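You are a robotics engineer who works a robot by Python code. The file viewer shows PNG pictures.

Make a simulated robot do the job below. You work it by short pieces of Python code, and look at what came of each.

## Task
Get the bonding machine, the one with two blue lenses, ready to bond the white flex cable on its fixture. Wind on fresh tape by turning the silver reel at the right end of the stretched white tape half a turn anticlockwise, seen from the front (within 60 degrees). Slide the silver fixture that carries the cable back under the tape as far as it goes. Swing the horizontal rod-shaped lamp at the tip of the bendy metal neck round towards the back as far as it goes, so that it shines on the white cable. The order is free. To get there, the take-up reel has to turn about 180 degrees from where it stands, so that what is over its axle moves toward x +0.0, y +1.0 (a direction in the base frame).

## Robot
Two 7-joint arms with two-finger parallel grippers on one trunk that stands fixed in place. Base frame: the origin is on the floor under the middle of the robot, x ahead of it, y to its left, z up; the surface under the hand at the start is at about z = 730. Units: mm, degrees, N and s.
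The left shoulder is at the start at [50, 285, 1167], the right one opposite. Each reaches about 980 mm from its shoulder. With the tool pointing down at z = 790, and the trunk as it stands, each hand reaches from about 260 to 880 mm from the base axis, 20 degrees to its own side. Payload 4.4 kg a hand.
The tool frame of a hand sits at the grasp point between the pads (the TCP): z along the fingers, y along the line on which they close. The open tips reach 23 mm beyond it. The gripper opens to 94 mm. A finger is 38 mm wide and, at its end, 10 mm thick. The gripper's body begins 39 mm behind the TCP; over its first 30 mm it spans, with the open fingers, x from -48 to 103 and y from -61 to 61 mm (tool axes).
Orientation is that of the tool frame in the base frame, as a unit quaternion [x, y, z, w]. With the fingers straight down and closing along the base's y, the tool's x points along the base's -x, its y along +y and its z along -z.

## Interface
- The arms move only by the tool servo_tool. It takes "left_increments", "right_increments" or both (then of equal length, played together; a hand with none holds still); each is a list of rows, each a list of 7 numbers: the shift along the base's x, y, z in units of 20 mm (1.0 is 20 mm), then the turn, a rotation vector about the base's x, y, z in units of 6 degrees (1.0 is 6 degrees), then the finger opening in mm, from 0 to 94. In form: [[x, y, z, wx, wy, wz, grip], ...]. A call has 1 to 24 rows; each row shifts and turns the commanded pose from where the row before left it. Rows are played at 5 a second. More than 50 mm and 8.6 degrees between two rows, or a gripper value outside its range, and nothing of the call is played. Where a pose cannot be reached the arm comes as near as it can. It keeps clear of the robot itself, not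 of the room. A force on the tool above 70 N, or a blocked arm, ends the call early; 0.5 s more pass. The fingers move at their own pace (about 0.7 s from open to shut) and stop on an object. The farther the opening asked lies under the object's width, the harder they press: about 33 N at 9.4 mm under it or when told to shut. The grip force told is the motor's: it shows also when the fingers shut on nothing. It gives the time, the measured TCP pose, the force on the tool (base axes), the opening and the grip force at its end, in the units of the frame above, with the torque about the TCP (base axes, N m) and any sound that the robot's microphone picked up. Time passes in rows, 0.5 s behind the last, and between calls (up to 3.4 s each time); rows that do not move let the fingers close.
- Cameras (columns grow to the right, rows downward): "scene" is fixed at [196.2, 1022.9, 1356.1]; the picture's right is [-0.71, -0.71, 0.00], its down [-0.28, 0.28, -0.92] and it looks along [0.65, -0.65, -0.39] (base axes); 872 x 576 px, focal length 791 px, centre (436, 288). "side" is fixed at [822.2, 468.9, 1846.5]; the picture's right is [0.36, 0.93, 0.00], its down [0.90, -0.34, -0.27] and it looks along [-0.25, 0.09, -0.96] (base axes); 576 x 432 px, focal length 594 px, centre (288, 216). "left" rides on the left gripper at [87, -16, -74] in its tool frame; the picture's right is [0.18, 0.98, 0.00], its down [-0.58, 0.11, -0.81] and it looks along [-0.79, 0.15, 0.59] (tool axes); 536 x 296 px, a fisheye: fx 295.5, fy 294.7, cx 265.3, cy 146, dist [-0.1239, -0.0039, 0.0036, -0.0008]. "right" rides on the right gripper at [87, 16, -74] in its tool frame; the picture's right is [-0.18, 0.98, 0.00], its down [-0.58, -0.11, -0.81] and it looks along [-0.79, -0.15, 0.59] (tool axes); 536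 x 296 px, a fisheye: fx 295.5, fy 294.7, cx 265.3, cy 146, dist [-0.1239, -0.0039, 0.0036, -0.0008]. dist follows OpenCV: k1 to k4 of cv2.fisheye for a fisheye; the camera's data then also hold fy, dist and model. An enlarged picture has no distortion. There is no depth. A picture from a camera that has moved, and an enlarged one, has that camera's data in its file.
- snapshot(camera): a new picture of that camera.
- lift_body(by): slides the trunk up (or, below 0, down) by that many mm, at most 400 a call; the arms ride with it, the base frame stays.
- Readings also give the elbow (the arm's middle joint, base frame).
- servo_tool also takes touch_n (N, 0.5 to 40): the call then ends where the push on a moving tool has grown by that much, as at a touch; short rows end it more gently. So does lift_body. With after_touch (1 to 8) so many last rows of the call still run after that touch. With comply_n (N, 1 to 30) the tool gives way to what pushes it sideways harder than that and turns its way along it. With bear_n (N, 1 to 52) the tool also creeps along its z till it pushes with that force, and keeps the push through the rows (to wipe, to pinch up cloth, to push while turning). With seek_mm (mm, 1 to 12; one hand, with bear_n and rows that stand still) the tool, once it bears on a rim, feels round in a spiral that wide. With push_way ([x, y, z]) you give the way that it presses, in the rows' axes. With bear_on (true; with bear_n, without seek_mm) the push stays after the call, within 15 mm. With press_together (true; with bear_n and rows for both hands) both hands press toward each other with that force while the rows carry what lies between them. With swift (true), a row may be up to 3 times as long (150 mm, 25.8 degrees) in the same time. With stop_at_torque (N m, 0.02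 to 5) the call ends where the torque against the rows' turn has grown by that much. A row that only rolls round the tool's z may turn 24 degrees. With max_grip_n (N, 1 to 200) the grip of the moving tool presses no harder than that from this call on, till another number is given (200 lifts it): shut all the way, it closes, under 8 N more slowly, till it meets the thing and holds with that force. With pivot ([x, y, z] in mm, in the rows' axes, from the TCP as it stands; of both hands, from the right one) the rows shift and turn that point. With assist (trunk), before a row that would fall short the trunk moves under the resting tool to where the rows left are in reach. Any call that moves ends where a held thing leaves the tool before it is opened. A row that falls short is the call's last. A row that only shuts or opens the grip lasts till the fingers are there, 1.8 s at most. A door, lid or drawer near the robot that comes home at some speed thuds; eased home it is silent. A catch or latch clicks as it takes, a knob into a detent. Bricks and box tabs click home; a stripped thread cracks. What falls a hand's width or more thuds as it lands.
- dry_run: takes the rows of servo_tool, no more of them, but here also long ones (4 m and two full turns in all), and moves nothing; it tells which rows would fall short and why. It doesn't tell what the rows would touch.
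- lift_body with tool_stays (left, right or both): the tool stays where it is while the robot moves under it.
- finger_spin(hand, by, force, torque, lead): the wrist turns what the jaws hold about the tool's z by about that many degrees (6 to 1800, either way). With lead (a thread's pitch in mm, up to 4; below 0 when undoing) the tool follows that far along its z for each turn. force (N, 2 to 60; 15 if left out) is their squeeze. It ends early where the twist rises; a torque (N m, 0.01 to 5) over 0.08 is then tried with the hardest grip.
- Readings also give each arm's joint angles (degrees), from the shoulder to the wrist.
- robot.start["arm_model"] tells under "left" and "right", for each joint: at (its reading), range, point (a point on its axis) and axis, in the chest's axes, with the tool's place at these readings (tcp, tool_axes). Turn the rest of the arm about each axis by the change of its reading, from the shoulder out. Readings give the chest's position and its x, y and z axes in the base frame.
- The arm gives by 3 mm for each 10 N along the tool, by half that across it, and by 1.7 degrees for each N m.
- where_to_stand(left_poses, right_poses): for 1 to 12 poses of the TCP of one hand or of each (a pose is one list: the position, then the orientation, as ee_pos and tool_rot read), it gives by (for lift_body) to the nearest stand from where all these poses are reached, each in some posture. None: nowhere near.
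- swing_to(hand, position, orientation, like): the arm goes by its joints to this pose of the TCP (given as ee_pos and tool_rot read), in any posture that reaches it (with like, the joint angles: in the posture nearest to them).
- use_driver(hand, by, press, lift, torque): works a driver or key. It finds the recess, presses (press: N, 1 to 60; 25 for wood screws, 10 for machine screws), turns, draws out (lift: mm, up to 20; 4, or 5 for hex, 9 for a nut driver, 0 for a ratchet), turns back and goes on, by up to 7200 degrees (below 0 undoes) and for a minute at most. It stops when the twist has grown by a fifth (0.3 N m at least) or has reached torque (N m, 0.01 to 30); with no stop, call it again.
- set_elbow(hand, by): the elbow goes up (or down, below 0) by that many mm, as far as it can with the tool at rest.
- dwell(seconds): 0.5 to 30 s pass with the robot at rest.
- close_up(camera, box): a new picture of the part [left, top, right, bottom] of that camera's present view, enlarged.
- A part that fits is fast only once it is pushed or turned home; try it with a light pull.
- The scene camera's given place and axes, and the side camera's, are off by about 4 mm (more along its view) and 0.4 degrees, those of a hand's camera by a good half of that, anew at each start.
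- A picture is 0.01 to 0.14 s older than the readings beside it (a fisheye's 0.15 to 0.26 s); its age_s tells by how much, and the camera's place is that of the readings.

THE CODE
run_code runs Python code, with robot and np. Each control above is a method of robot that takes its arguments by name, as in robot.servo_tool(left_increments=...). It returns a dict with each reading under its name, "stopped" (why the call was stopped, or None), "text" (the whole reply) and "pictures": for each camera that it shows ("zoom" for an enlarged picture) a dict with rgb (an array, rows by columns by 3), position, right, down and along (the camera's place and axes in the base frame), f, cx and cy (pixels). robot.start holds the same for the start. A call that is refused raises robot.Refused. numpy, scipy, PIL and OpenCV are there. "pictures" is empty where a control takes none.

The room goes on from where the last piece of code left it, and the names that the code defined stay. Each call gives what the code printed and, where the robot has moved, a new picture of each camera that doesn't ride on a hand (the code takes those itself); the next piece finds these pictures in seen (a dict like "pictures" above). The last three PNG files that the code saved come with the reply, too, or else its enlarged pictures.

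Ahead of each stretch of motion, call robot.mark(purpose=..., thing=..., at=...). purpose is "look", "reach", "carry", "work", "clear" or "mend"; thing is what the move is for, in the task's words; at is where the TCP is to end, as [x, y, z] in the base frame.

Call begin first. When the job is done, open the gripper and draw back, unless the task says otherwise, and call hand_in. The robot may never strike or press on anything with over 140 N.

Request:
begin()

```text
The code runs in /workdir/runs/start0.
time: 0.0
left_ee_pos: [494.5, 543.0, 1178.9]
left_tool_rot: [0.0, 1.0, 0.0, 0.0]
left_contact_force: [0.2, -0.5, 0.1]
left_torque: [-0.01, 0.0, 0.03]
left_opening: 93.9
left_grip_force: 0.0
left_joint angles: [86.1, 76.8, -60.6, 102.9, 95.2, -115.2, 27.0]
left_elbow: [164.4, 693.0, 1170.5]
right_ee_pos: [585.7, 72.2, 1125.2]
right_tool_rot: [0.001, 1.0, 0.0, -0.001]
right_contact_force: [-0.1, -1.1, 0.6]
right_torque: [-0.05, -0.01, -0.02]
right_opening: 93.9
right_grip_force: 0.0
right_joint angles: [96.2, 5.1, -81.2, 79.7, -85.5, 100.3, -104.5]
right_elbow: [469.0, -301.8, 1216.1]
trunk travel left (down, up): [-246.0, 317.0]
chest position: [0.3, -0.8, 1166.5]
chest axes: [[1.0, -0.0002, 0.0], [0.0002, 1.0, 0.0], [0.0, 0.0, 1.0]]
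at 0 s; pictures: scene, side
```

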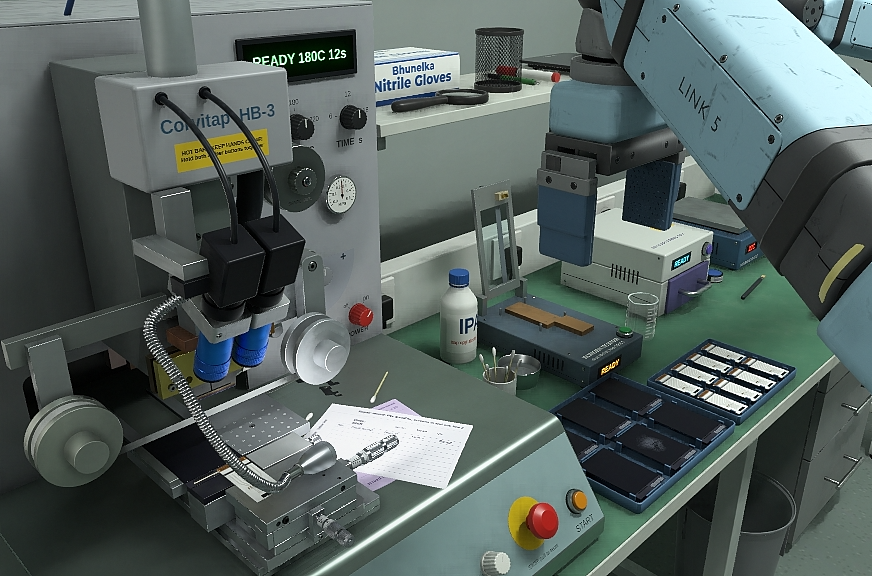

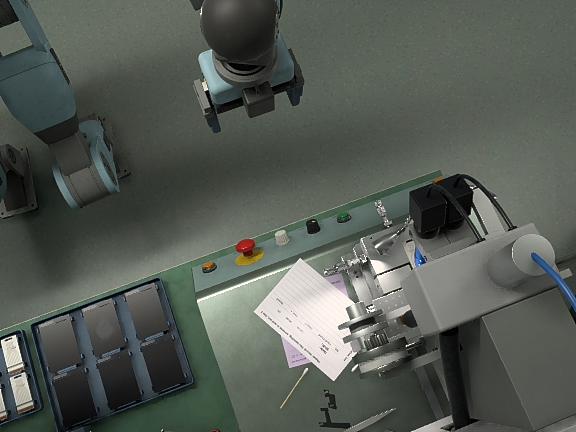

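```python
from PIL import Image
import json
print(robot.start.keys())
print(robot.start['arm_model'])
for k,p in robot.start['pictures'].items():
    print(k,{a:b for a,b in p.items() if a!='rgb'})
def sv(p,n):
    Image.fromarray(np.asarray(p['rgb']).astype(np.uint8)).save(n)
def cu(cam,box,n):
    r=robot.close_up(camera=cam,box=box)
    p=r['pictures']['zoom']; sv(p,n); print(n,p['rgb'].shape,{a:b for a,b in p.items() if a!='rgb'}); return p
z1=cu('scene',[120,360,420,576],'a.png')
z2=cu('side',[310,170,490,390],'b.png')
z3=cu('scene',[240,270,400,410],'c.png')
```

```text
dict_keys(['stopped', 'text', 'time', 'left_ee_pos', 'left_tool_rot', 'left_contact_force', 'left_torque', 'left_opening', 'left_grip_force', 'left_joint angles', 'left_elbow', 'right_ee_pos', 'right_tool_rot', 'right_contact_force', 'right_torque', 'right_opening', 'right_grip_force', 'right_joint angles', 'right_elbow', 'trunk travel left (down, up)', 'chest position', 'chest axes', 'pictures', 'arm_model'])
{'left': {'at': [86.1, 76.81, -60.56, 102.9, 95.17, -115.17, 27.0], 'range': [[-66.0, 170.0], [-23.0, 147.0], [-147.0, 147.0], [2.0, 144.0], [-164.0, 164.0], [-115.0, 115.0], [-172.0, 172.0]], 'point': [[50.0, 209.4, 0.0], [50.0, 285.0, 0.0], [78.7, 407.7, -2.0], [163.2, 690.0, 2.1], [274.8, 655.4, 58.2], [494.1, 543.6, 173.8], [494.1, 543.6, 118.8]], 'axis': [[0.0, -1.0, 0.0], [0.0681, 0.0, 0.9977], [-0.2276, -0.9736, 0.0155], [0.4182, -0.1121, -0.9014], [-0.8064, 0.411, -0.4252], [-0.4542, -0.8909, 0.0001], [0.0001, 0.0001, 1.0]], 'slides': [False, False, False, False, False, False, False], 'tcp': [494.1, 543.6, 11.8], 'tool_axes': [[-1.0, 0.0001, 0.0001], [0.0001, 1.0, -0.0001], [-0.0001, -0.0001, -1.0]]}, 'right': {'at': [96.2, 5.12, -81.22, 79.68, -85.52, 100.26, -104.47], 'range': [[-66.0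, 170.0], [-23.0, 147.0], [-147.0, 147.0], [2.0, 144.0], [-164.0, 164.0], [-115.0, 115.0], [-172.0, 172.0]], 'point': [[50.0, -209.4, 0.0], [50.0, -285.0, 0.0], [174.8, -296.2, 13.5], [467.3, -302.8, 48.4], [518.2, -186.2, 72.7], [585.5, 72.9, 121.1], [585.5, 72.9, 66.1]], 'axis': [[0.0, -1.0, 0.0], [0.1079, 0.0, -0.9942], [0.9902, -0.0892, 0.1075], [-0.1202, -0.1521, 0.981], [0.2474, 0.9524, 0.178], [-0.9679, 0.2514, 0.0001], [-0.0001, -0.0001, -1.0]], 'slides': [False, False, False, False, False, False, False], 'tcp': [585.5, 72.9, -40.9], 'tool_axes': [[-1.0, 0.0015, 0.0001], [0.0015, 1.0, -0.0001], [-0.0001, -0.0001, -1.0]]}}
scene {'position': array([ 196.2, 1022.9, 1356.1]), 'right': array([-0.708 , -0.7062,  0.    ]), 'down': array([-0.2786,  0.2793, -0.9189]), 'along': array([ 0.649 , -0.6506, -0.3945]), 'f': 791.3, 'cx': 436.0, 'cy': 288.0, 'age_s': 0.125}
right {'position': array([ 498.3,   88.6, 1199. ]), 'right': array([1.853e-01, 9.827e-01, 1.000e-04]), 'down': array([ 0.5815, -0.1097,  0.806 ]), 'along': array([ 0.7922, -0.1493, -0.5918]), 'f': 295.5, 'cx': 265.3, 'cy': 146.0, 'fy': 294.7, 'dist': array([-0.1239, -0.0039,  0.0036, -0.0008]), 'model': 'fisheye', 'age_s': 0.199}
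left {'position': array([ 407.4,  526.8, 1250.3]), 'right': array([-1.829e-01,  9.832e-01,  4.000e-04]), 'down': array([0.5824, 0.108 , 0.8057]), 'along': array([ 0.7921,  0.1475, -0.5923]), 'f': 295.5, 'cx': 265.3, 'cy': 146.0, 'fy': 294.7, 'dist': array([-0.1239, -0.0039,  0.0036, -0.0008]), 'model': 'fisheye', 'age_s': 0.208}
side {'position': array([ 822.2,  468.9, 1846.5]), 'right': array([0.3561, 0.9345, 0.    ]), 'down': array([ 0.9007, -0.3432, -0.2662]), 'along': array([-0.2487,  0.0948, -0.9639]), 'f': 593.5, 'cx': 288.0, 'cy': 216.0, 'age_s': 0.094}
a.png (576, 872, 3) {'position': array([ 196.2, 1022.9, 1356.1]), 'right': array([-0.708 , -0.7062,  0.    ]), 'down': array([-0.2786,  0.2793, -0.9189]), 'along': array([ 0.649 , -0.6506, -0.3945]), 'f': 2110.1, 'cx': 878.7, 'cy': -192.0, 'age_s': 0.125}
b.png (432, 576, 3) {'position': array([ 822.2,  468.9, 1846.5]), 'right': array([0.3561, 0.9345, 0.    ]), 'down': array([ 0.9007, -0.3432, -0.2662]), 'along': array([-0.2487,  0.0948, -0.9639]), 'f': 1165.3, 'cx': 68.1, 'cy': 90.3, 'age_s': 0.094}
c.png (576, 872, 3) {'position': array([ 196.2, 1022.9, 1356.1]), 'right': array([-0.708 , -0.7062,  0.    ]), 'down': array([-0.2786,  0.2793, -0.9189]), 'along': array([ 0.649 , -0.6506, -0.3945]), 'f': 3255.5, 'cx': 913.3, 'cy': 74.1, 'age_s': 0.125}
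at 0 s; pictures: a.png, b.png, c.png
```

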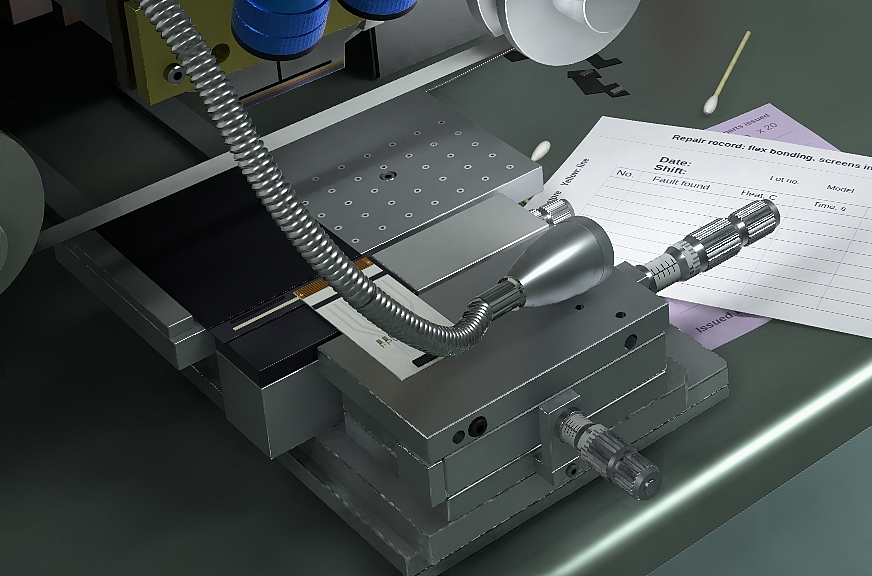

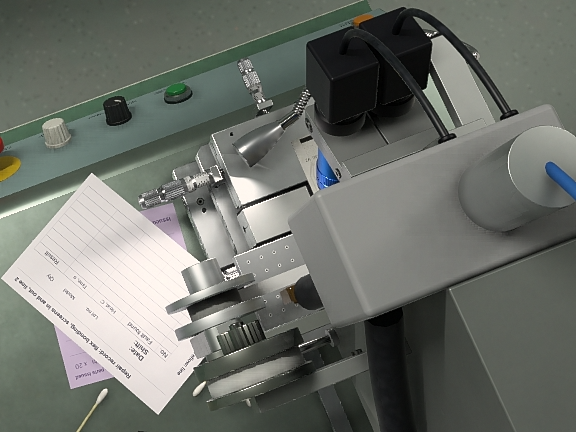

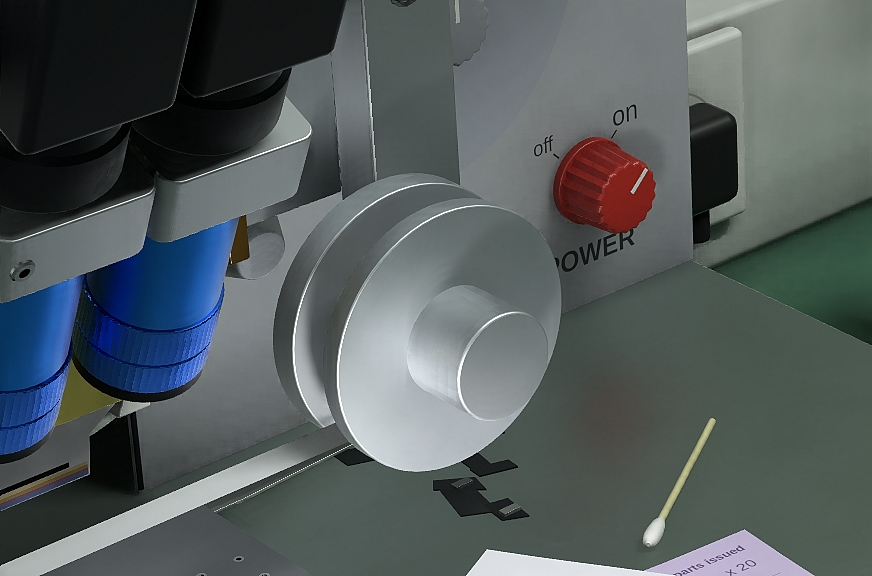

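```python
L0=robot.snapshot(camera='left')['pictures']['left']; R0=robot.snapshot(camera='right')['pictures']['right']
def up(p,n,s=2):
    im=Image.fromarray(np.asarray(p['rgb']).astype(np.uint8)); im.resize((im.width*s,im.height*s),Image.LANCZOS).save(n)
up(L0,'a.png');up(R0,'b.png')
S0=robot.start['pictures']['scene'];D0=robot.start['pictures']['side']
up(D0,'c.png')
```

```text
at 0 s; pictures: a.png, b.png, c.png
```

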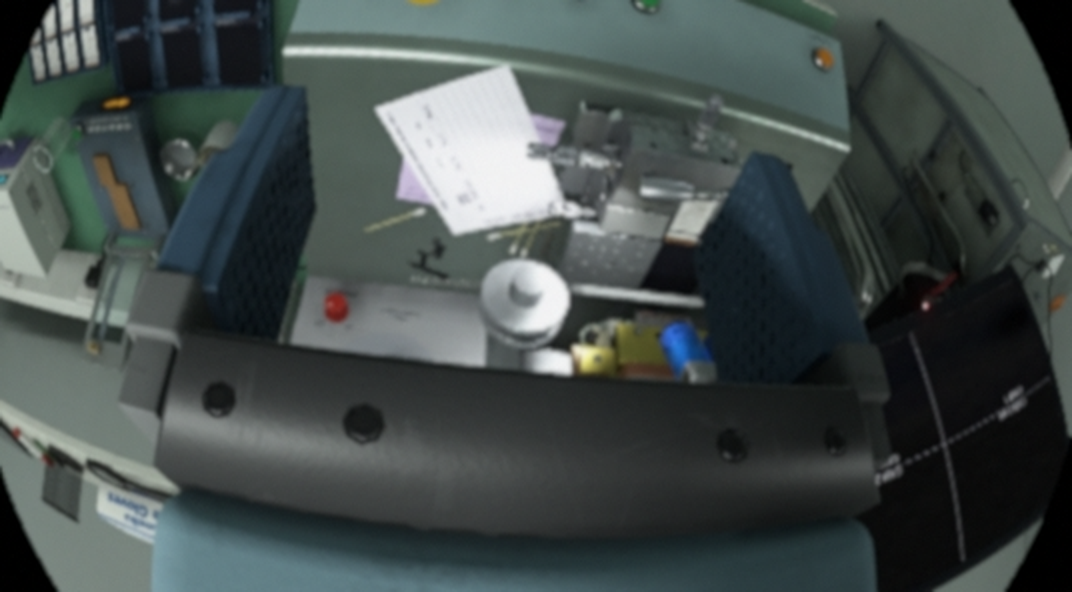

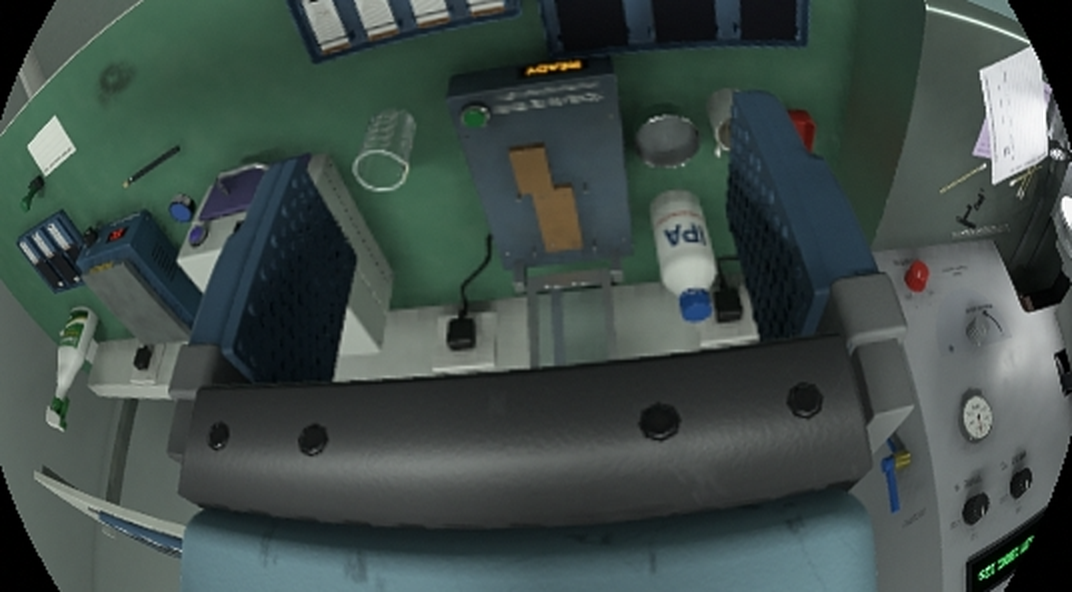

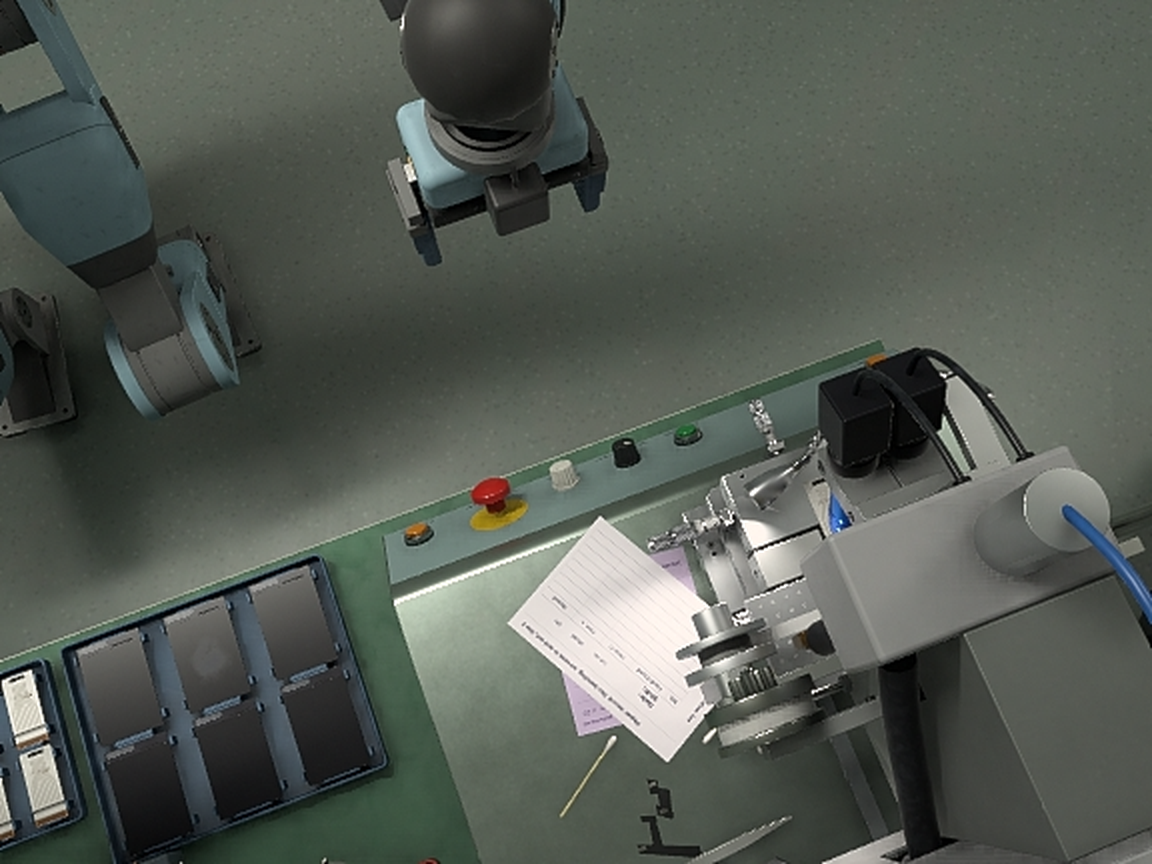

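```python
zA=cu('scene',[230,420,375,516],'a.png')
zB=cu('side',[340,210,436,282],'b.png')
zC=cu('side',[320,290,426,390],'c.png')
```

```text
a.png (576, 872, 3) {'position': array([ 196.2, 1022.9, 1356.1]), 'right': array([-0.708 , -0.7062,  0.    ]), 'down': array([-0.2786,  0.2793, -0.9189]), 'along': array([ 0.649 , -0.6506, -0.3945]), 'f': 4747.6, 'cx': 1237.0, 'cy': -792.0, 'age_s': 0.125}
b.png (432, 576, 3) {'position': array([ 822.2,  468.9, 1846.5]), 'right': array([0.3561, 0.9345, 0.    ]), 'down': array([ 0.9007, -0.3432, -0.2662]), 'along': array([-0.2487,  0.0948, -0.9639]), 'f': 3560.7, 'cx': -312.0, 'cy': 36.0, 'age_s': 0.094}
c.png (432, 576, 3) {'position': array([ 822.2,  468.9, 1846.5]), 'right': array([0.3561, 0.9345, 0.    ]), 'down': array([ 0.9007, -0.3432, -0.2662]), 'along': array([-0.2487,  0.0948, -0.9639]), 'f': 2563.7, 'cx': -79.2, 'cy': -319.7, 'age_s': 0.094}
at 0 s; pictures: a.png, b.png, c.png
```

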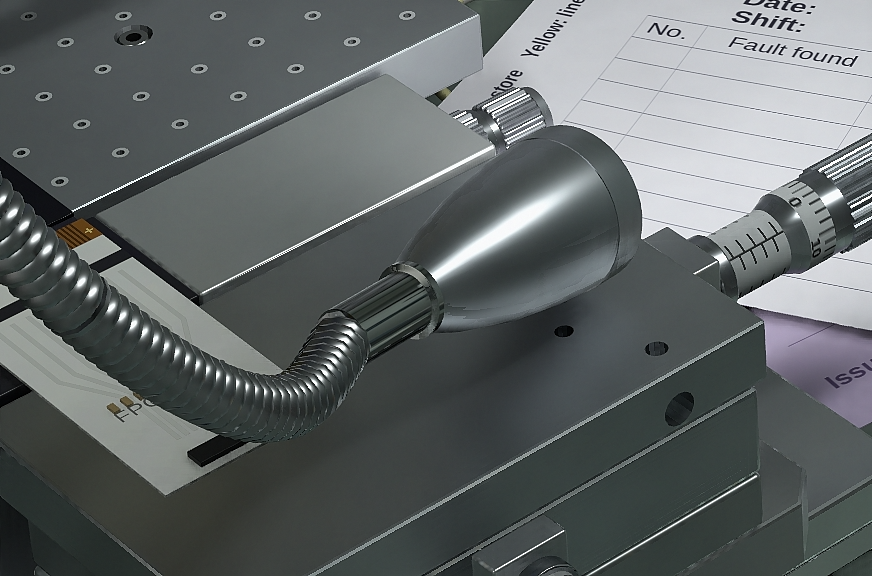

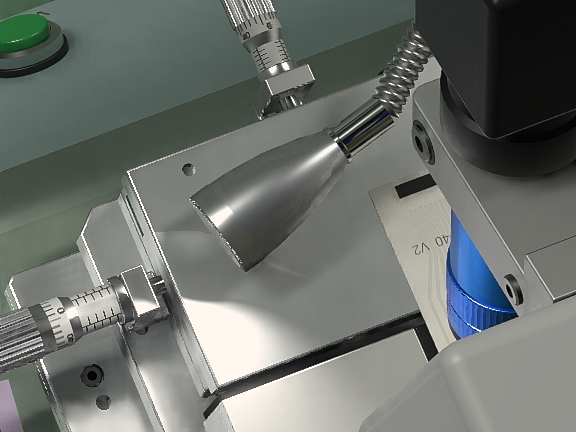

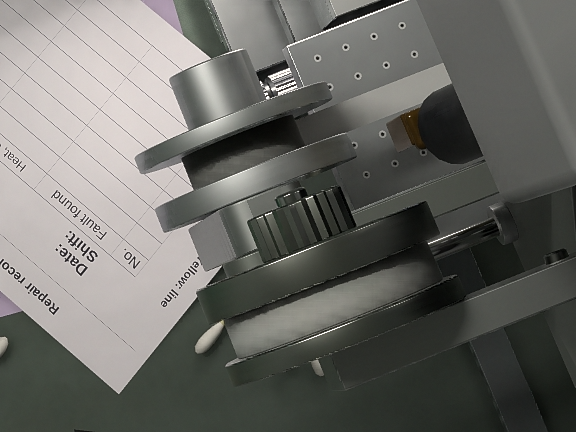

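```python
import cv2
from scipy.spatial.transform import Rotation as Rot
np.set_printoptions(precision=1,suppress=True)
def ray(p,u,v):
    if p.get('model')=='fisheye':
        K=np.array([[p['f'],0,p['cx']],[0,p['fy'],p['cy']],[0,0,1.]])
        x,y=cv2.fisheye.undistortPoints(np.array([[[u,v]]],float),K,np.array(p['dist'],float))[0,0]
    else:
        x=(u-p['cx'])/p['f'];y=(v-p['cy'])/p['f']
    d=np.array(p['right'])*x+np.array(p['down'])*y+np.array(p['along'])
    return np.array(p['position'],float),d/np.linalg.norm(d)
def tri(*obs):
    A=np.zeros((3,3));b=np.zeros(3);rs=[ray(*o) for o in obs]
    for o,d in rs:
        M=np.eye(3)-np.outer(d,d);A+=M;b+=M@o
    X=np.linalg.solve(A,b)
    return X,[round(float(np.linalg.norm(np.cross(X-o,d))),1) for o,d in rs]
def onp(p,u,v,ax,val):
    o,d=ray(p,u,v);return o+d*(val-o[ax])/d[ax]
def proj(p,X):
    X=np.atleast_2d(X)-np.array(p['position'])
    c=np.stack([X@np.array(p['right']),X@np.array(p['down']),X@np.array(p['along'])],1)
    if p.get('model')=='fisheye':
        r=np.hypot(c[:,0],c[:,1]);th=np.arctan2(r,c[:,2]);k=p['dist']
        td=th*(1+k[0]*th**2+k[1]*th**4+k[2]*th**6+k[3]*th**8)
        return np.stack([p['cx']+p['f']*td*c[:,0]/r,p['cy']+p['fy']*td*c[:,1]/r],1)
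    return np.stack([p['cx']+p['f']*c[:,0]/c[:,2],p['cy']+p['f']*c[:,1]/c[:,2]],1)
print('hole',tri((zA,656,348),(zB,188,169)))
print('front right top corner',tri((zA,764,321),(zB,127,172)))
print('lamp collar',tri((zA,412,299),(zB,340,144)))
print('lamp mouth',tri((zA,596,195),(zB,218,236)))
print('lamp neck start',tri((zA,346,333),(zB,385,112)))
print('cable corner',tri((zA,200,300),(zB,419,327)))
print('plate corner',tri((zA,497,150),(zB,220,401)))
print('vac plate corner',tri((zA,480,15),(zC,287,46)))
print('hub face',tri((z3,503,366),(zC,208,63)))
print('flange face',tri((z3,450,339),(zC,232,118)))
print('front mic tip',tri((z1,648,486),(z2,245,60)))
print('right mic tip',tri((z1,772,212),(z2,140,200)))
print('estop',tri((S0,543,520),(D0,245.5,245)))
print('orange',tri((S0,579,499),(D0,208.5,265)))
```

```text
hole (array([666.4, 672. , 922.9]), [1.1, 1.1])
front right top corner (array([661. , 656.3, 922.3]), [0.7, 0.7])
lamp collar (array([677.6, 706.8, 943.8]), [0.7, 0.7])
lamp mouth (array([687.2, 667.9, 937.6]), [0.4, 0.4])
lamp neck start (array([674.3, 720.3, 946.8]), [0.6, 0.6])
cable corner (array([726.8, 712.2, 921.1]), [0.6, 0.6])
plate corner (array([726.6, 656. , 920.8]), [1.2, 1.2])
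vac plate corner (array([758.9, 635.3, 921.8]), [1.1, 1.1])
hub face (array([758.8, 598. , 979.3]), [1.3, 1.3])
flange face (array([778.7, 598.6, 979.4]), [1.5, 1.5])
front mic tip (array([608.7, 709.5, 909.3]), [0.1, 0.1])
right mic tip (array([688.7, 583.5, 910.5]), [1.2, 1.2])
estop (array([579.8, 481.2, 815.3]), [0.8, 0.8])
orange (array([586.4, 406.9, 796.9]), [0.8, 0.8])
at 0 s; pictures: none, as the robot has not moved
```

```python
zD=cu('scene',[110,200,370,420],'a.png')
zE=cu('scene',[200,460,400,576],'b.png')
zF=cu('left',[230,30,400,190],'c.png')
```

```text
a.png (576, 872, 3) {'position': array([ 196.2, 1022.9, 1356.1]), 'right': array([-0.7, -0.7,  0. ]), 'down': array([-0.3,  0.3, -0.9]), 'along': array([ 0.6, -0.7, -0.4]), 'f': 2071.7, 'cx': 949.2, 'cy': 230.4, 'age_s': 0.125}
b.png (576, 872, 3) {'position': array([ 196.2, 1022.9, 1356.1]), 'right': array([-0.7, -0.7,  0. ]), 'down': array([-0.3,  0.3, -0.9]), 'along': array([ 0.6, -0.7, -0.4]), 'f': 3450.0, 'cx': 1029.0, 'cy': -679.7, 'age_s': 0.125}
c.png (536, 536, 3) {'position': array([ 407.4,  526.8, 1250.3]), 'right': array([-0.2,  1. ,  0. ]), 'down': array([0.6, 0.1, 0.8]), 'along': array([ 0.8,  0.1, -0.6]), 'f': 781.1, 'cx': 101.1, 'cy': 389.9, 'age_s': 0.208}
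at 0 s; pictures: a.png, b.png, c.png
```

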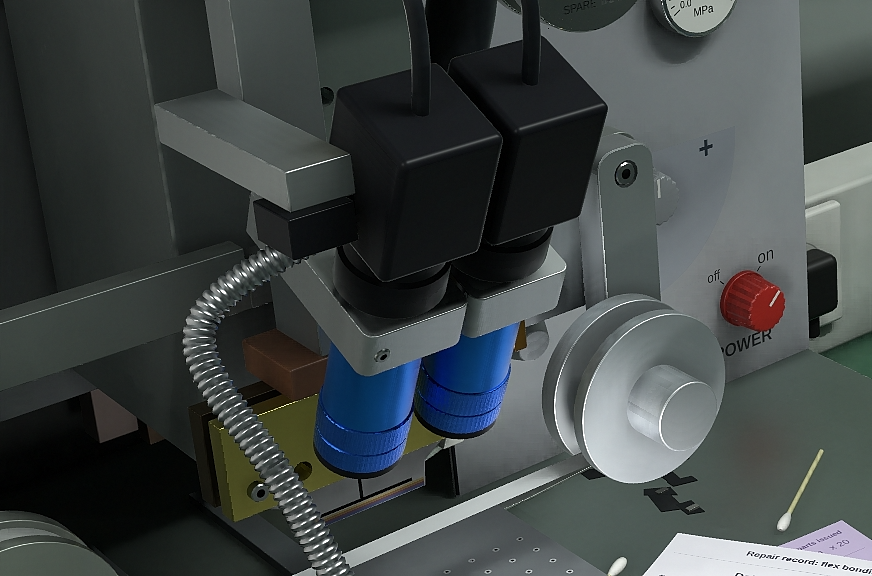

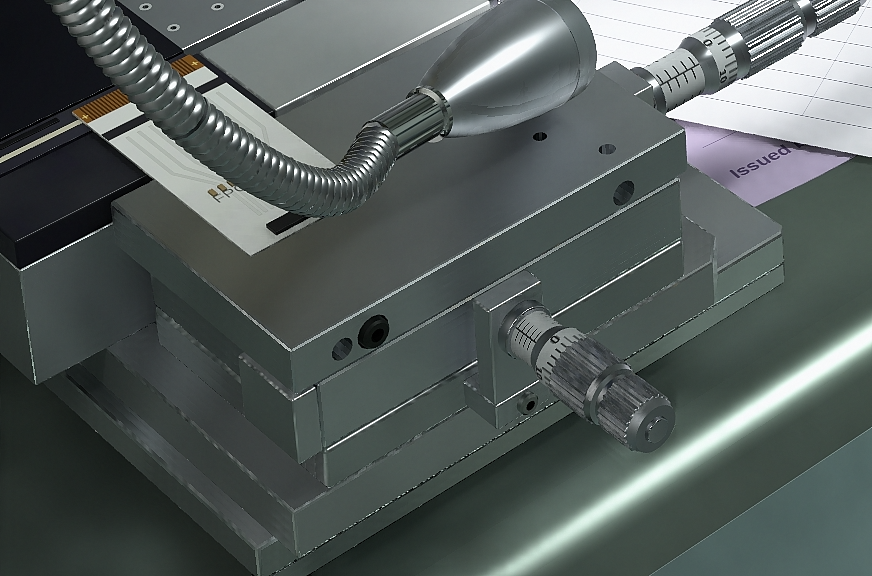

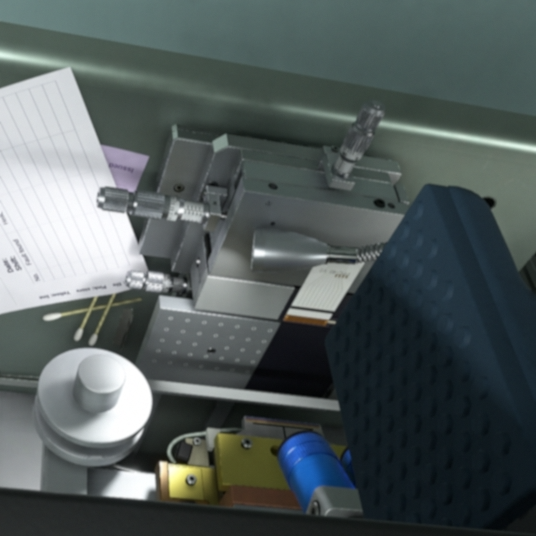

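```python
print('hole',tri((zA,656,348),(zB,188,169),(zF,269,203)))
print('hub face',tri((z3,503,366),(zC,208,63),(zF,101,373)))
print('flange face',tri((z3,450,339),(zC,232,118),(zF,95,397)))
print('front mic tip',tri((z1,648,486),(z2,245,60),(zF,375,108)))
print('lamp mouth',tri((zA,596,195),(zB,218,236),(zF,252,249)))
print('lamp collar',tri((zA,412,299),(zB,340,144),(zF,329,254)))
print('FL top corner',onp(zE,291,349,2,922),'FR',onp(zE,685,129,2,922),'BL',onp(zE,111,203,2,922))
for n,uv in dict(a=(293,397),b=(318,384),c=(326,450),d=(328,487),e=(680,178),f=(682,240),g=(683,276),hole=(624,192),scr=(373,331),h2=(341,349)).items():
    print(n,onp(zE,*uv,0,661))
print('base FR',tri((zE,782,233),(zF,175,137)))
print('carriage FR',tri((zE,715,233),(zF,215,150)))
print('cable front corner',onp(zE,251,255,2,922),'cable rear',onp(zE,72,111,2,922),onp(zE,190,55,2,922))
print('paper corner',tri((S0,333,404),(D0,299,258),),tri((S0,473,425),(D0,254,311)),tri((S0,446,488),(D0,299,258)),tri((S0,333,404),(D0,334,380)))
print('lens R bottom',tri((zD,455,415),(zF,303,448)))
print('camR top corners',tri((zD,606,103),(z2,306,41)),tri((zD,515,131),(z2,365,24)))
print('bracket R',tri((zD,566,264),(zB,415,88)))
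print('tape', tri((zD,585,462),(zF,152,386)))
# scale of hub
o,d=ray(z3,503,366);dist=np.dot(np.array([758.8,598,979.3])-o,z3['along']);print(dist)
for uv in [(503,311),(503,420),(458,375),(548,355),(520,313),(480,418)]:
    X=onp(z3,*uv,0,758.8);print(X,np.linalg.norm(X-[758.8,598,979.3]))
for uv in [(470,205),(420,471),(338,375),(562,300)]:
    X=onp(z3,*uv,0,778.7);print(X,np.linalg.norm(X-[778.7,598.6,979.4]))
zG=cu('left',[290,60,370,130],'a.png')
zH=cu('left',[230,115,300,185],'b.png')
zI=cu('side',[390,160,510,280],'c.png')
```

```text
hole (array([666.8, 670.2, 920.4]), [2.6, 2.1, 3.2])
hub face (array([759.4, 595.7, 976.9]), [3.1, 2.3, 3.8])
flange face (array([779.7, 596.1, 978.1]), [2.9, 2.5, 3.7])
front mic tip (array([609.6, 707.3, 906.5]), [1.5, 3.1, 3.6])
lamp mouth (array([687.7, 666.1, 935.2]), [1.4, 2.6, 3.2])
lamp collar (array([678.1, 705.3, 941.4]), [2.2, 1.9, 2.9])
FL top corner [662.  752.6 922. ] FR [661.9 656.5 922. ] BL [724.4 753.2 922. ]
a [661.  753.8 912. ]
b [661.  748.3 911.8]
c [661.  748.  895.7]
d [661.  748.4 886.9]
e [661.  659.2 911.6]
f [661.  659.4 896. ]
g [661.  659.6 886.8]
hole [661.  673.7 915.9]
scr [661.  735.2 916.7]
h2 [661.  742.6 916.7]
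base FR (array([673.4, 619.9, 867.1]), [2.2, 2.2])
carriage FR (array([669.3, 641.5, 880.5]), [3.0, 3.0])
cable front corner [690.8 742.5 922. ] cable rear [756.9 742.6 922. ] [756.6 714.4 922. ]
paper corner (array([692.1, 590.9, 960.1]), [52.6, 52.6]) (array([701. , 456.3, 863.2]), [1.1, 1.1]) (array([644.4, 557.8, 862.1]), [1.2, 1.2]) (array([849.3, 538.6, 861.9]), [1.2, 1.2])
lens R bottom (array([ 748.6,  703.7, 1022.1]), [1.9, 1.9])
camR top corners (array([ 667.3,  689.3, 1152.1]), [2.0, 2.0]) (array([ 668.2,  724.8, 1152.9]), [2.0, 2.0])
bracket R (array([ 696. ,  689. , 1091.6]), [1.4, 1.4])
tape (array([785.6, 629.5, 960.7]), [0.5, 0.5])
790.21494
[758.8 598.8 994.6] 15.285633110387987
[758.8 600.6 965.4] 14.158083951454259
[758.8 613.2 982.7] 15.53128627059717
[758.8 585.8 977.7] 12.293519598932193
[758.8 593.7 992.2] 13.567981302924974
[758.8 607.5 968.7] 14.233628946129125
[ 778.7  591.9 1013.8] 35.04027501454256
[778.7 612.  947.6] 34.48789363792907
[778.7 633.7 982.9] 35.30426794966173
[778.7 565.  978. ] 33.60900684305436
a.png (536, 536, 3) {'position': array([ 407.4,  526.8, 1250.3]), 'right': array([-0.2,  1. ,  0. ]), 'down': array([0.6, 0.1, 0.8]), 'along': array([ 0.8,  0.1, -0.6]), 'f': 1726.6, 'cx': -144.8, 'cy': 595.4, 'age_s': 0.208}
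b.png (536, 536, 3) {'position': array([ 407.4,  526.8, 1250.3]), 'right': array([-0.2,  1. ,  0. ]), 'down': array([0.6, 0.1, 0.8]), 'along': array([ 0.8,  0.1, -0.6]), 'f': 1999.5, 'cx': 269.9, 'cy': 239.7, 'age_s': 0.208}
c.png (432, 576, 3) {'position': array([ 822.2,  468.9, 1846.5]), 'right': array([0.4, 0.9, 0. ]), 'down': array([ 0.9, -0.3, -0.3]), 'along': array([-0.2,  0.1, -1. ]), 'f': 2136.4, 'cx': -295.2, 'cy': 201.6, 'age_s': 0.094}
at 0 s; pictures: a.png, b.png, c.png
```

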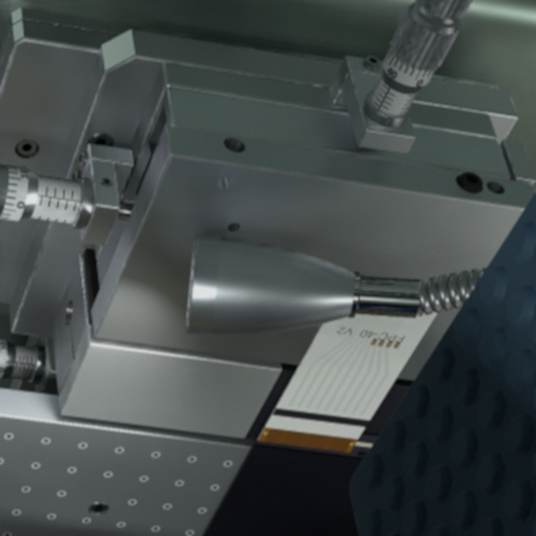

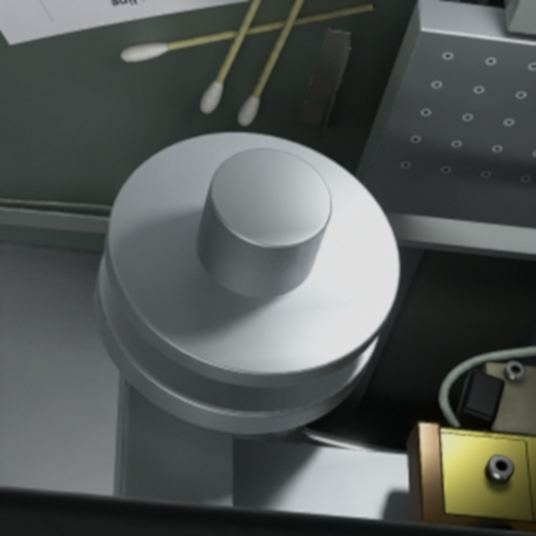

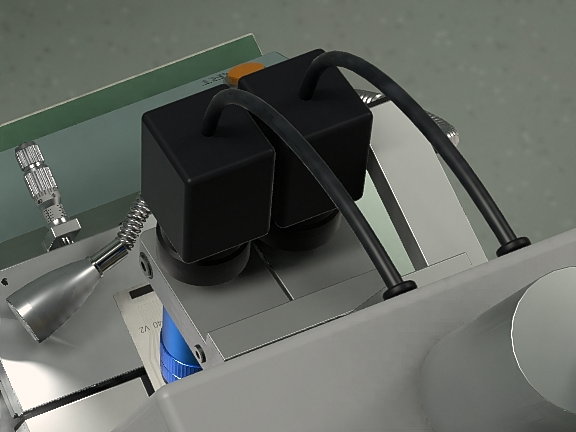

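```python
g1=cu('scene',[480,0,780,280],'a.png')
g2=cu('side',[170,0,330,140],'b.png')
g3=cu('side',[0,90,160,230],'c.png')
```

```text
a.png (576, 872, 3) {'position': array([ 196.2, 1022.9, 1356.1]), 'right': array([-0.7, -0.7,  0. ]), 'down': array([-0.3,  0.3, -0.9]), 'along': array([ 0.6, -0.7, -0.4]), 'f': 1627.8, 'cx': 36.9, 'cy': 592.5, 'age_s': 0.125}
b.png (432, 576, 3) {'position': array([ 822.2,  468.9, 1846.5]), 'right': array([0.4, 0.9, 0. ]), 'down': array([ 0.9, -0.3, -0.3]), 'along': array([-0.2,  0.1, -1. ]), 'f': 1831.2, 'cx': 405.3, 'cy': 666.5, 'age_s': 0.094}
c.png (432, 576, 3) {'position': array([ 822.2,  468.9, 1846.5]), 'right': array([0.4, 0.9, 0. ]), 'down': array([ 0.9, -0.3, -0.3]), 'along': array([-0.2,  0.1, -1. ]), 'f': 1831.2, 'cx': 888.7, 'cy': 388.8, 'age_s': 0.094}
at 0 s; pictures: a.png, b.png, c.png
```

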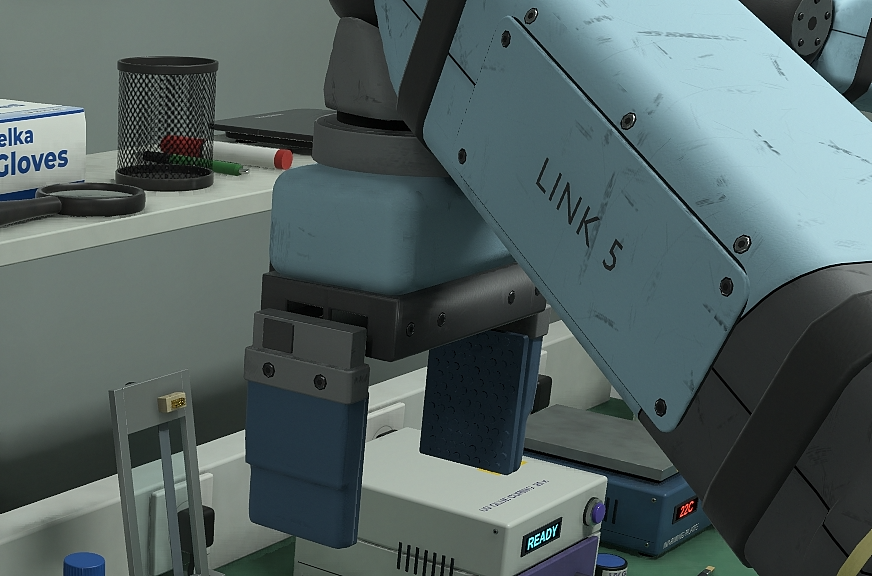

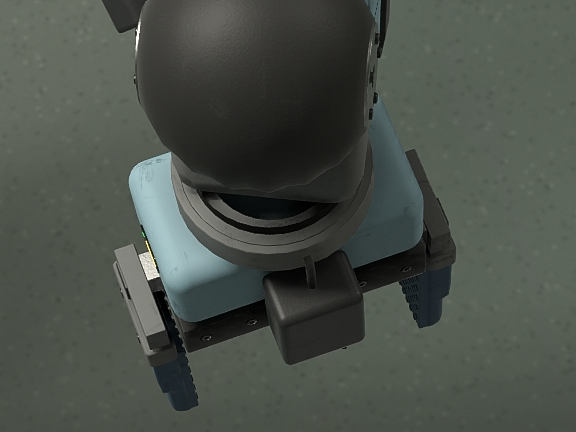

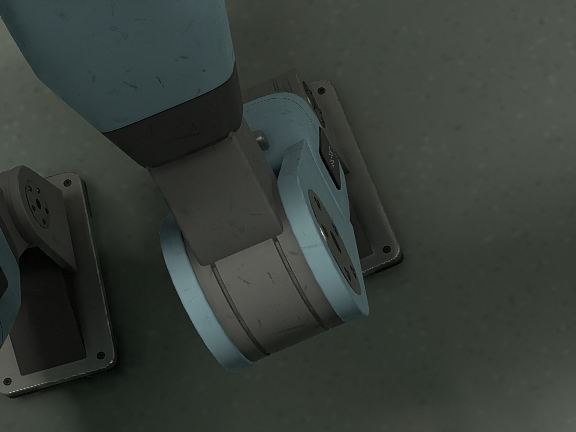

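```python
T0=np.array(robot.start['left_ee_pos']);R0m=Rot.from_quat(robot.start['left_tool_rot']).as_matrix()
tl=lambda X:R0m.T@(X-T0)
print('finger tip outer',tl(onp(g1,250,521,2,1178.9-23)),tl(onp(g1,338,548,2,1178.9-23)),tl(onp(g1,356,541,2,1178.9-23)))
print('finger2 inner',tl(onp(g1,420,452,2,1178.9-23)),tl(onp(g1,512,474,2,1178.9-23)))
print('rail bottom corner',tl(onp(g1,392,361,2,1178.9+39)))
for uv in [(397,300),(262,272),(273,180),(400,200)]: print(tl(onp(g1,*uv,1,543+50)))
for uv in [(248,462),(340,487),(246,378),(355,402),(255,312),(352,332)]: print('f',tl(onp(g1,*uv,1,543+60)))
for z in (70,90,100):
    print(z,[tl(onp(g2,*uv,2,1178.9+z)) for uv in [(277,320),(361,301),(287,364),(364,343),(130,165),(175,310),(420,235),(103,0),(120,33)]])
print([tl(onp(g2,*uv,2,1178.9+162)) for uv in [(135,60),(378,50),(260,190)]])
```

```text
finger tip outer [-23.1  52.9  23. ] [13.4 52.3 23. ] [14.  42.8 23. ]
finger2 inner [-23.4 -54.2  23. ] [ 15.6 -56.1  23. ]
rail bottom corner [ 18.5  37.6 -39. ]
[ 26.2  50.  -62.1]
[-26.   50.  -62.9]
[-23.6  50.  -92.8]
[ 24.2  50.  -92.3]
f [-20.  60.  -1.]
f [17.4 60.  -1.4]
f [-22.7  60.  -29.7]
f [ 20.6  60.  -30.5]
f [-20.4  60.  -52.2]
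f [ 17.4  60.  -52.3]
70 [array([-37.2, -12.4, -70. ]), array([-40.9,  18.2, -70. ]), array([-54.5, -14.9, -70. ]), array([-56.7,  13.5, -70. ]), array([ 40.5, -41.7, -70. ]), array([-20.5, -45.2, -70. ]), array([-23.9,  47.4, -70. ]), array([110.2, -29. , -70. ]), array([ 94.4, -27.5, -70. ])]
90 [array([-46.9, -14.5, -90. ]), array([-50.5,  15.1, -90. ]), array([-63.7, -16.9, -90. ]), array([-65.7,  10.5, -90. ]), array([ 28.1, -42.8, -90. ]), array([-30.8, -46.2, -90. ]), array([-34.1,  43.3, -90. ]), array([ 95.5, -30.5, -90. ]), array([ 80.3, -29.1, -90. ])]
100 [array([ -51.8,  -15.5, -100. ]), array([ -55.3,   13.6, -100. ]), array([ -68.3,  -17.9, -100. ]), array([ -70.3,    9.1, -100. ]), array([  22. ,  -43.3, -100. ]), array([ -35.9,  -46.7, -100. ]), array([ -39.2,   41.3, -100. ]), array([  88.2,  -31.3, -100. ]), array([  73.2,  -29.9, -100. ])]
[array([  18.5,  -33.4, -162. ]), array([  -5.4,   39.5, -162. ]), array([ -38.7,  -12. , -162. ])]
at 0 s; pictures: none, as the robot has not moved
```

```python
from scipy.spatial.transform import Slerp
print('neck',tri((zD,200,330),(zI,440,120)),tri((zD,215,295),(zI,452,135)),tri((zD,215,390),(zI,372,100)),tri((zA,275,405),(zG,478,283)),tri((zA,290,400),(zB,418,40)))
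print('neck tip',tri((zA,346,333),(zB,385,112),(zG,420,298)),'collar',tri((zA,412,299),(zB,340,144),(zG,356,294)),'mouth',tri((zA,596,195),(zB,218,236),(zG,190,285)))
def ori(theta,psi,roll):
    # z forward pitched down by theta, yawed by psi; roll 0 = camera up, +roll = camera toward +y
    B=Rot.from_matrix(np.array([[0,0,1],[0,-1,0],[1,0,0]],float).T)
    return Rot.from_euler('z',psi,degrees=True)*Rot.from_euler('y',theta,degrees=True)*Rot.from_euler('x',-roll,degrees=True)*B
print(ori(0,0,-90).as_matrix())
def rows_between(poses,grips):
    rows=[]
    for (p0,r0),(p1,r1),g in zip(poses[:-1],poses[1:],grips):
        rows.append([*((np.array(p1)-np.array(p0))/20),*((r1*r0.inv()).as_rotvec(degrees=True)/6),g])
    return [[float(x) for x in r] for r in rows]
start=(T0,Rot.from_quat(robot.start['left_tool_rot']))
W=[start,([615,650,965],ori(33,15,-90)),([690,680,952],ori(33,30,-90)),([620,660,945],ori(33,5,-90)),([630,672,912],ori(30,0,-90)),([675,672,912],ori(30,0,-90)),([650,630,965],ori(15,0,-100)),([700,597,978],ori(0,0,-105)),([752,597,978],ori(0,0,-105)),([752,597,978],ori(0,0,-15)),([752,597,978],ori(0,0,75))]
r=robot.dry_run(left_increments=rows_between(W,[0]*10))
print(r['text']);print(r.keys())
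print(robot.where_to_stand(left_poses=[[*map(float,p),*map(float,q.as_quat())] for p,q in W[1:]])['text'])
```

```text
neck (array([ 699. ,  804.6, 1107.2]), [2.9, 2.9]) (array([ 705.4,  799.6, 1114.6]), [0.4, 0.4]) (array([ 684.4,  800. , 1091.4]), [11.9, 11.9]) (array([673.3, 732.4, 938.6]), [2.9, 2.9]) (array([661.3, 736.4, 951. ]), [2.3, 2.3])
neck tip (array([674.6, 719. , 944. ]), [2.4, 1.8, 3.1]) collar (array([678.2, 705.1, 941.2]), [2.3, 2.2, 3.3]) mouth (array([687.7, 666.2, 935.3]), [1.3, 2.5, 3.0])
[[ 0.  0.  1.]
 [-1. -0.  0.]
 [ 0. -1.  0.]]
every row is in reach
dict_keys(['stopped', 'text', 'every row is in reach', 'pictures'])
by: 0.0
at 0 s; pictures: scene, side
```

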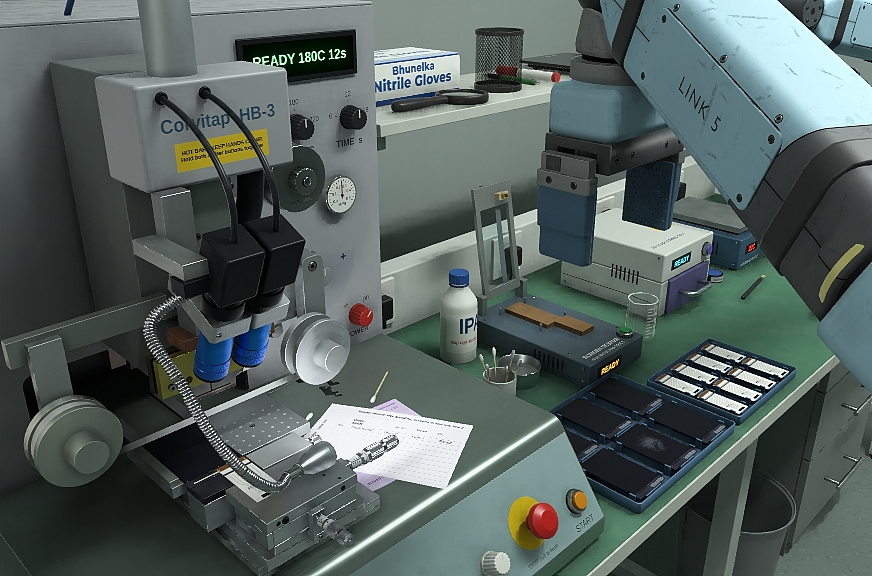

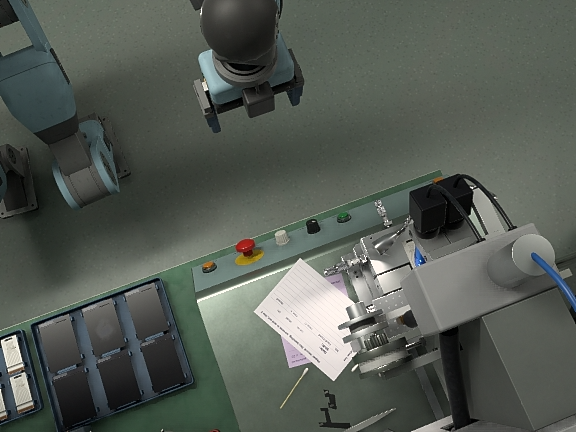

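```python
AM=robot.start['arm_model']['left'];CH=np.array(robot.start['chest position'])
def fk(q,ch=CH):
    R=np.eye(3);t=np.zeros(3);pts=[];axs=[]
    for i in range(7):
        p=np.array(AM['point'][i]);a=np.array(AM['axis'][i]);a=a/np.linalg.norm(a)
        pts.append(R@p+t+ch);axs.append(R@a)
        Ri=Rot.from_rotvec(a*np.radians(q[i]-AM['at'][i])).as_matrix()
        t=R@(p-Ri@p)+t;R=R@Ri
    return R@np.array(AM['tcp'])+t+ch,R@np.array(AM['tool_axes']).T,np.array(pts),np.array(axs)
def ik(q,p,r):
    q=np.array(q,float)
    for _ in range(30):
        P,R,pts,axs=fk(q)
        e=np.r_[(p-P)/300,(r*Rot.from_matrix(R).inv()).as_rotvec()]
        J=np.vstack([np.cross(axs,P-pts).T/300,axs.T])
        q+=np.degrees(J.T@np.linalg.solve(J@J.T+1e-4*np.eye(6),e))
    return q
q=np.array(AM['at'])
for (p0,r0),(p1,r1) in zip(W[:-1],W[1:]):
    s=Slerp([0,1],Rot.concatenate([r0,r1]))
    for t in np.linspace(0,1,20): q=ik(q,np.array(p0)*(1-t)+np.array(p1)*t,s(t))
    P,R,pts,_=fk(q);print(P,q,'elbow',pts[3],'wrist',pts[5])
# points on the panel
for n,a,b in [('white',(497,562),(281,235))]: print(n,tri((S0,*a),(D0,*b)))
print('deck edge',tri((S0,553,420),(D0,198,299)))
```

```text
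[615. 650. 965.] [ 60.8  84.8 -74.3 100.2  36.  -34.5 151.3] elbow [ 103.1  700.8 1143.1] wrist [ 483.8  614.8 1053.2]
[690. 680. 952.] [ 62.9  72.3 -72.5  85.5  30.5 -45.9 158.4] elbow [ 182.8  678.6 1105.5] wrist [ 572.3  612.1 1040.2]
[620. 660. 945.] [ 61.3  84.8 -77.4  95.3  49.2 -22.5 133.3] elbow [ 103.   700.7 1142.6] wrist [ 484.7  648.1 1033.2]
[630. 672. 912.] [ 60.1  82.7 -80.6  89.4  54.4 -11.6 124.9] elbow [ 115.3  698.3 1132.8] wrist [489.7 672.  993. ]
[675. 672. 912.] [ 64.6  76.9 -82.9  82.2  64.4 -12.8 114.5] elbow [ 155.1  688.7 1119.5] wrist [534.7 672.  993. ]
[650. 630. 965.] [ 31.6  79.7 -45.6  94.9   2.3 -12.3 160.5] elbow [ 108.9  694.9 1097.9] wrist [ 493.5  630.  1006.9]
[700. 597. 978.] [ 21.4  62.2 -23.4  89.8 -23.9 -10.5 163.1] elbow [141.3 652.1 984.3] wrist [538. 597. 978.]
[752. 597. 978.] [ 33.3  58.1 -32.3  80.5 -22.2  -8.  160.4] elbow [191.3 635.  982.5] wrist [590. 597. 978.]
[752. 597. 978.] [ 28.3  52.3 -20.2  80.5  20.   -7.9 200.1] elbow [191.2 612.3 944.3] wrist [590. 597. 978.]
[752. 597. 978.] [ 24.8  39.4  -1.5  80.5  55.2 -17.2 238.3] elbow [204.5 550.5 879.9] wrist [590. 597. 978.]
white (array([582.6, 548.3, 801.6]), [1.6, 1.6])
deck edge (array([648.8, 376.2, 857.2]), [1.6, 1.6])
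at 0 s; pictures: none, as the robot has not moved
```

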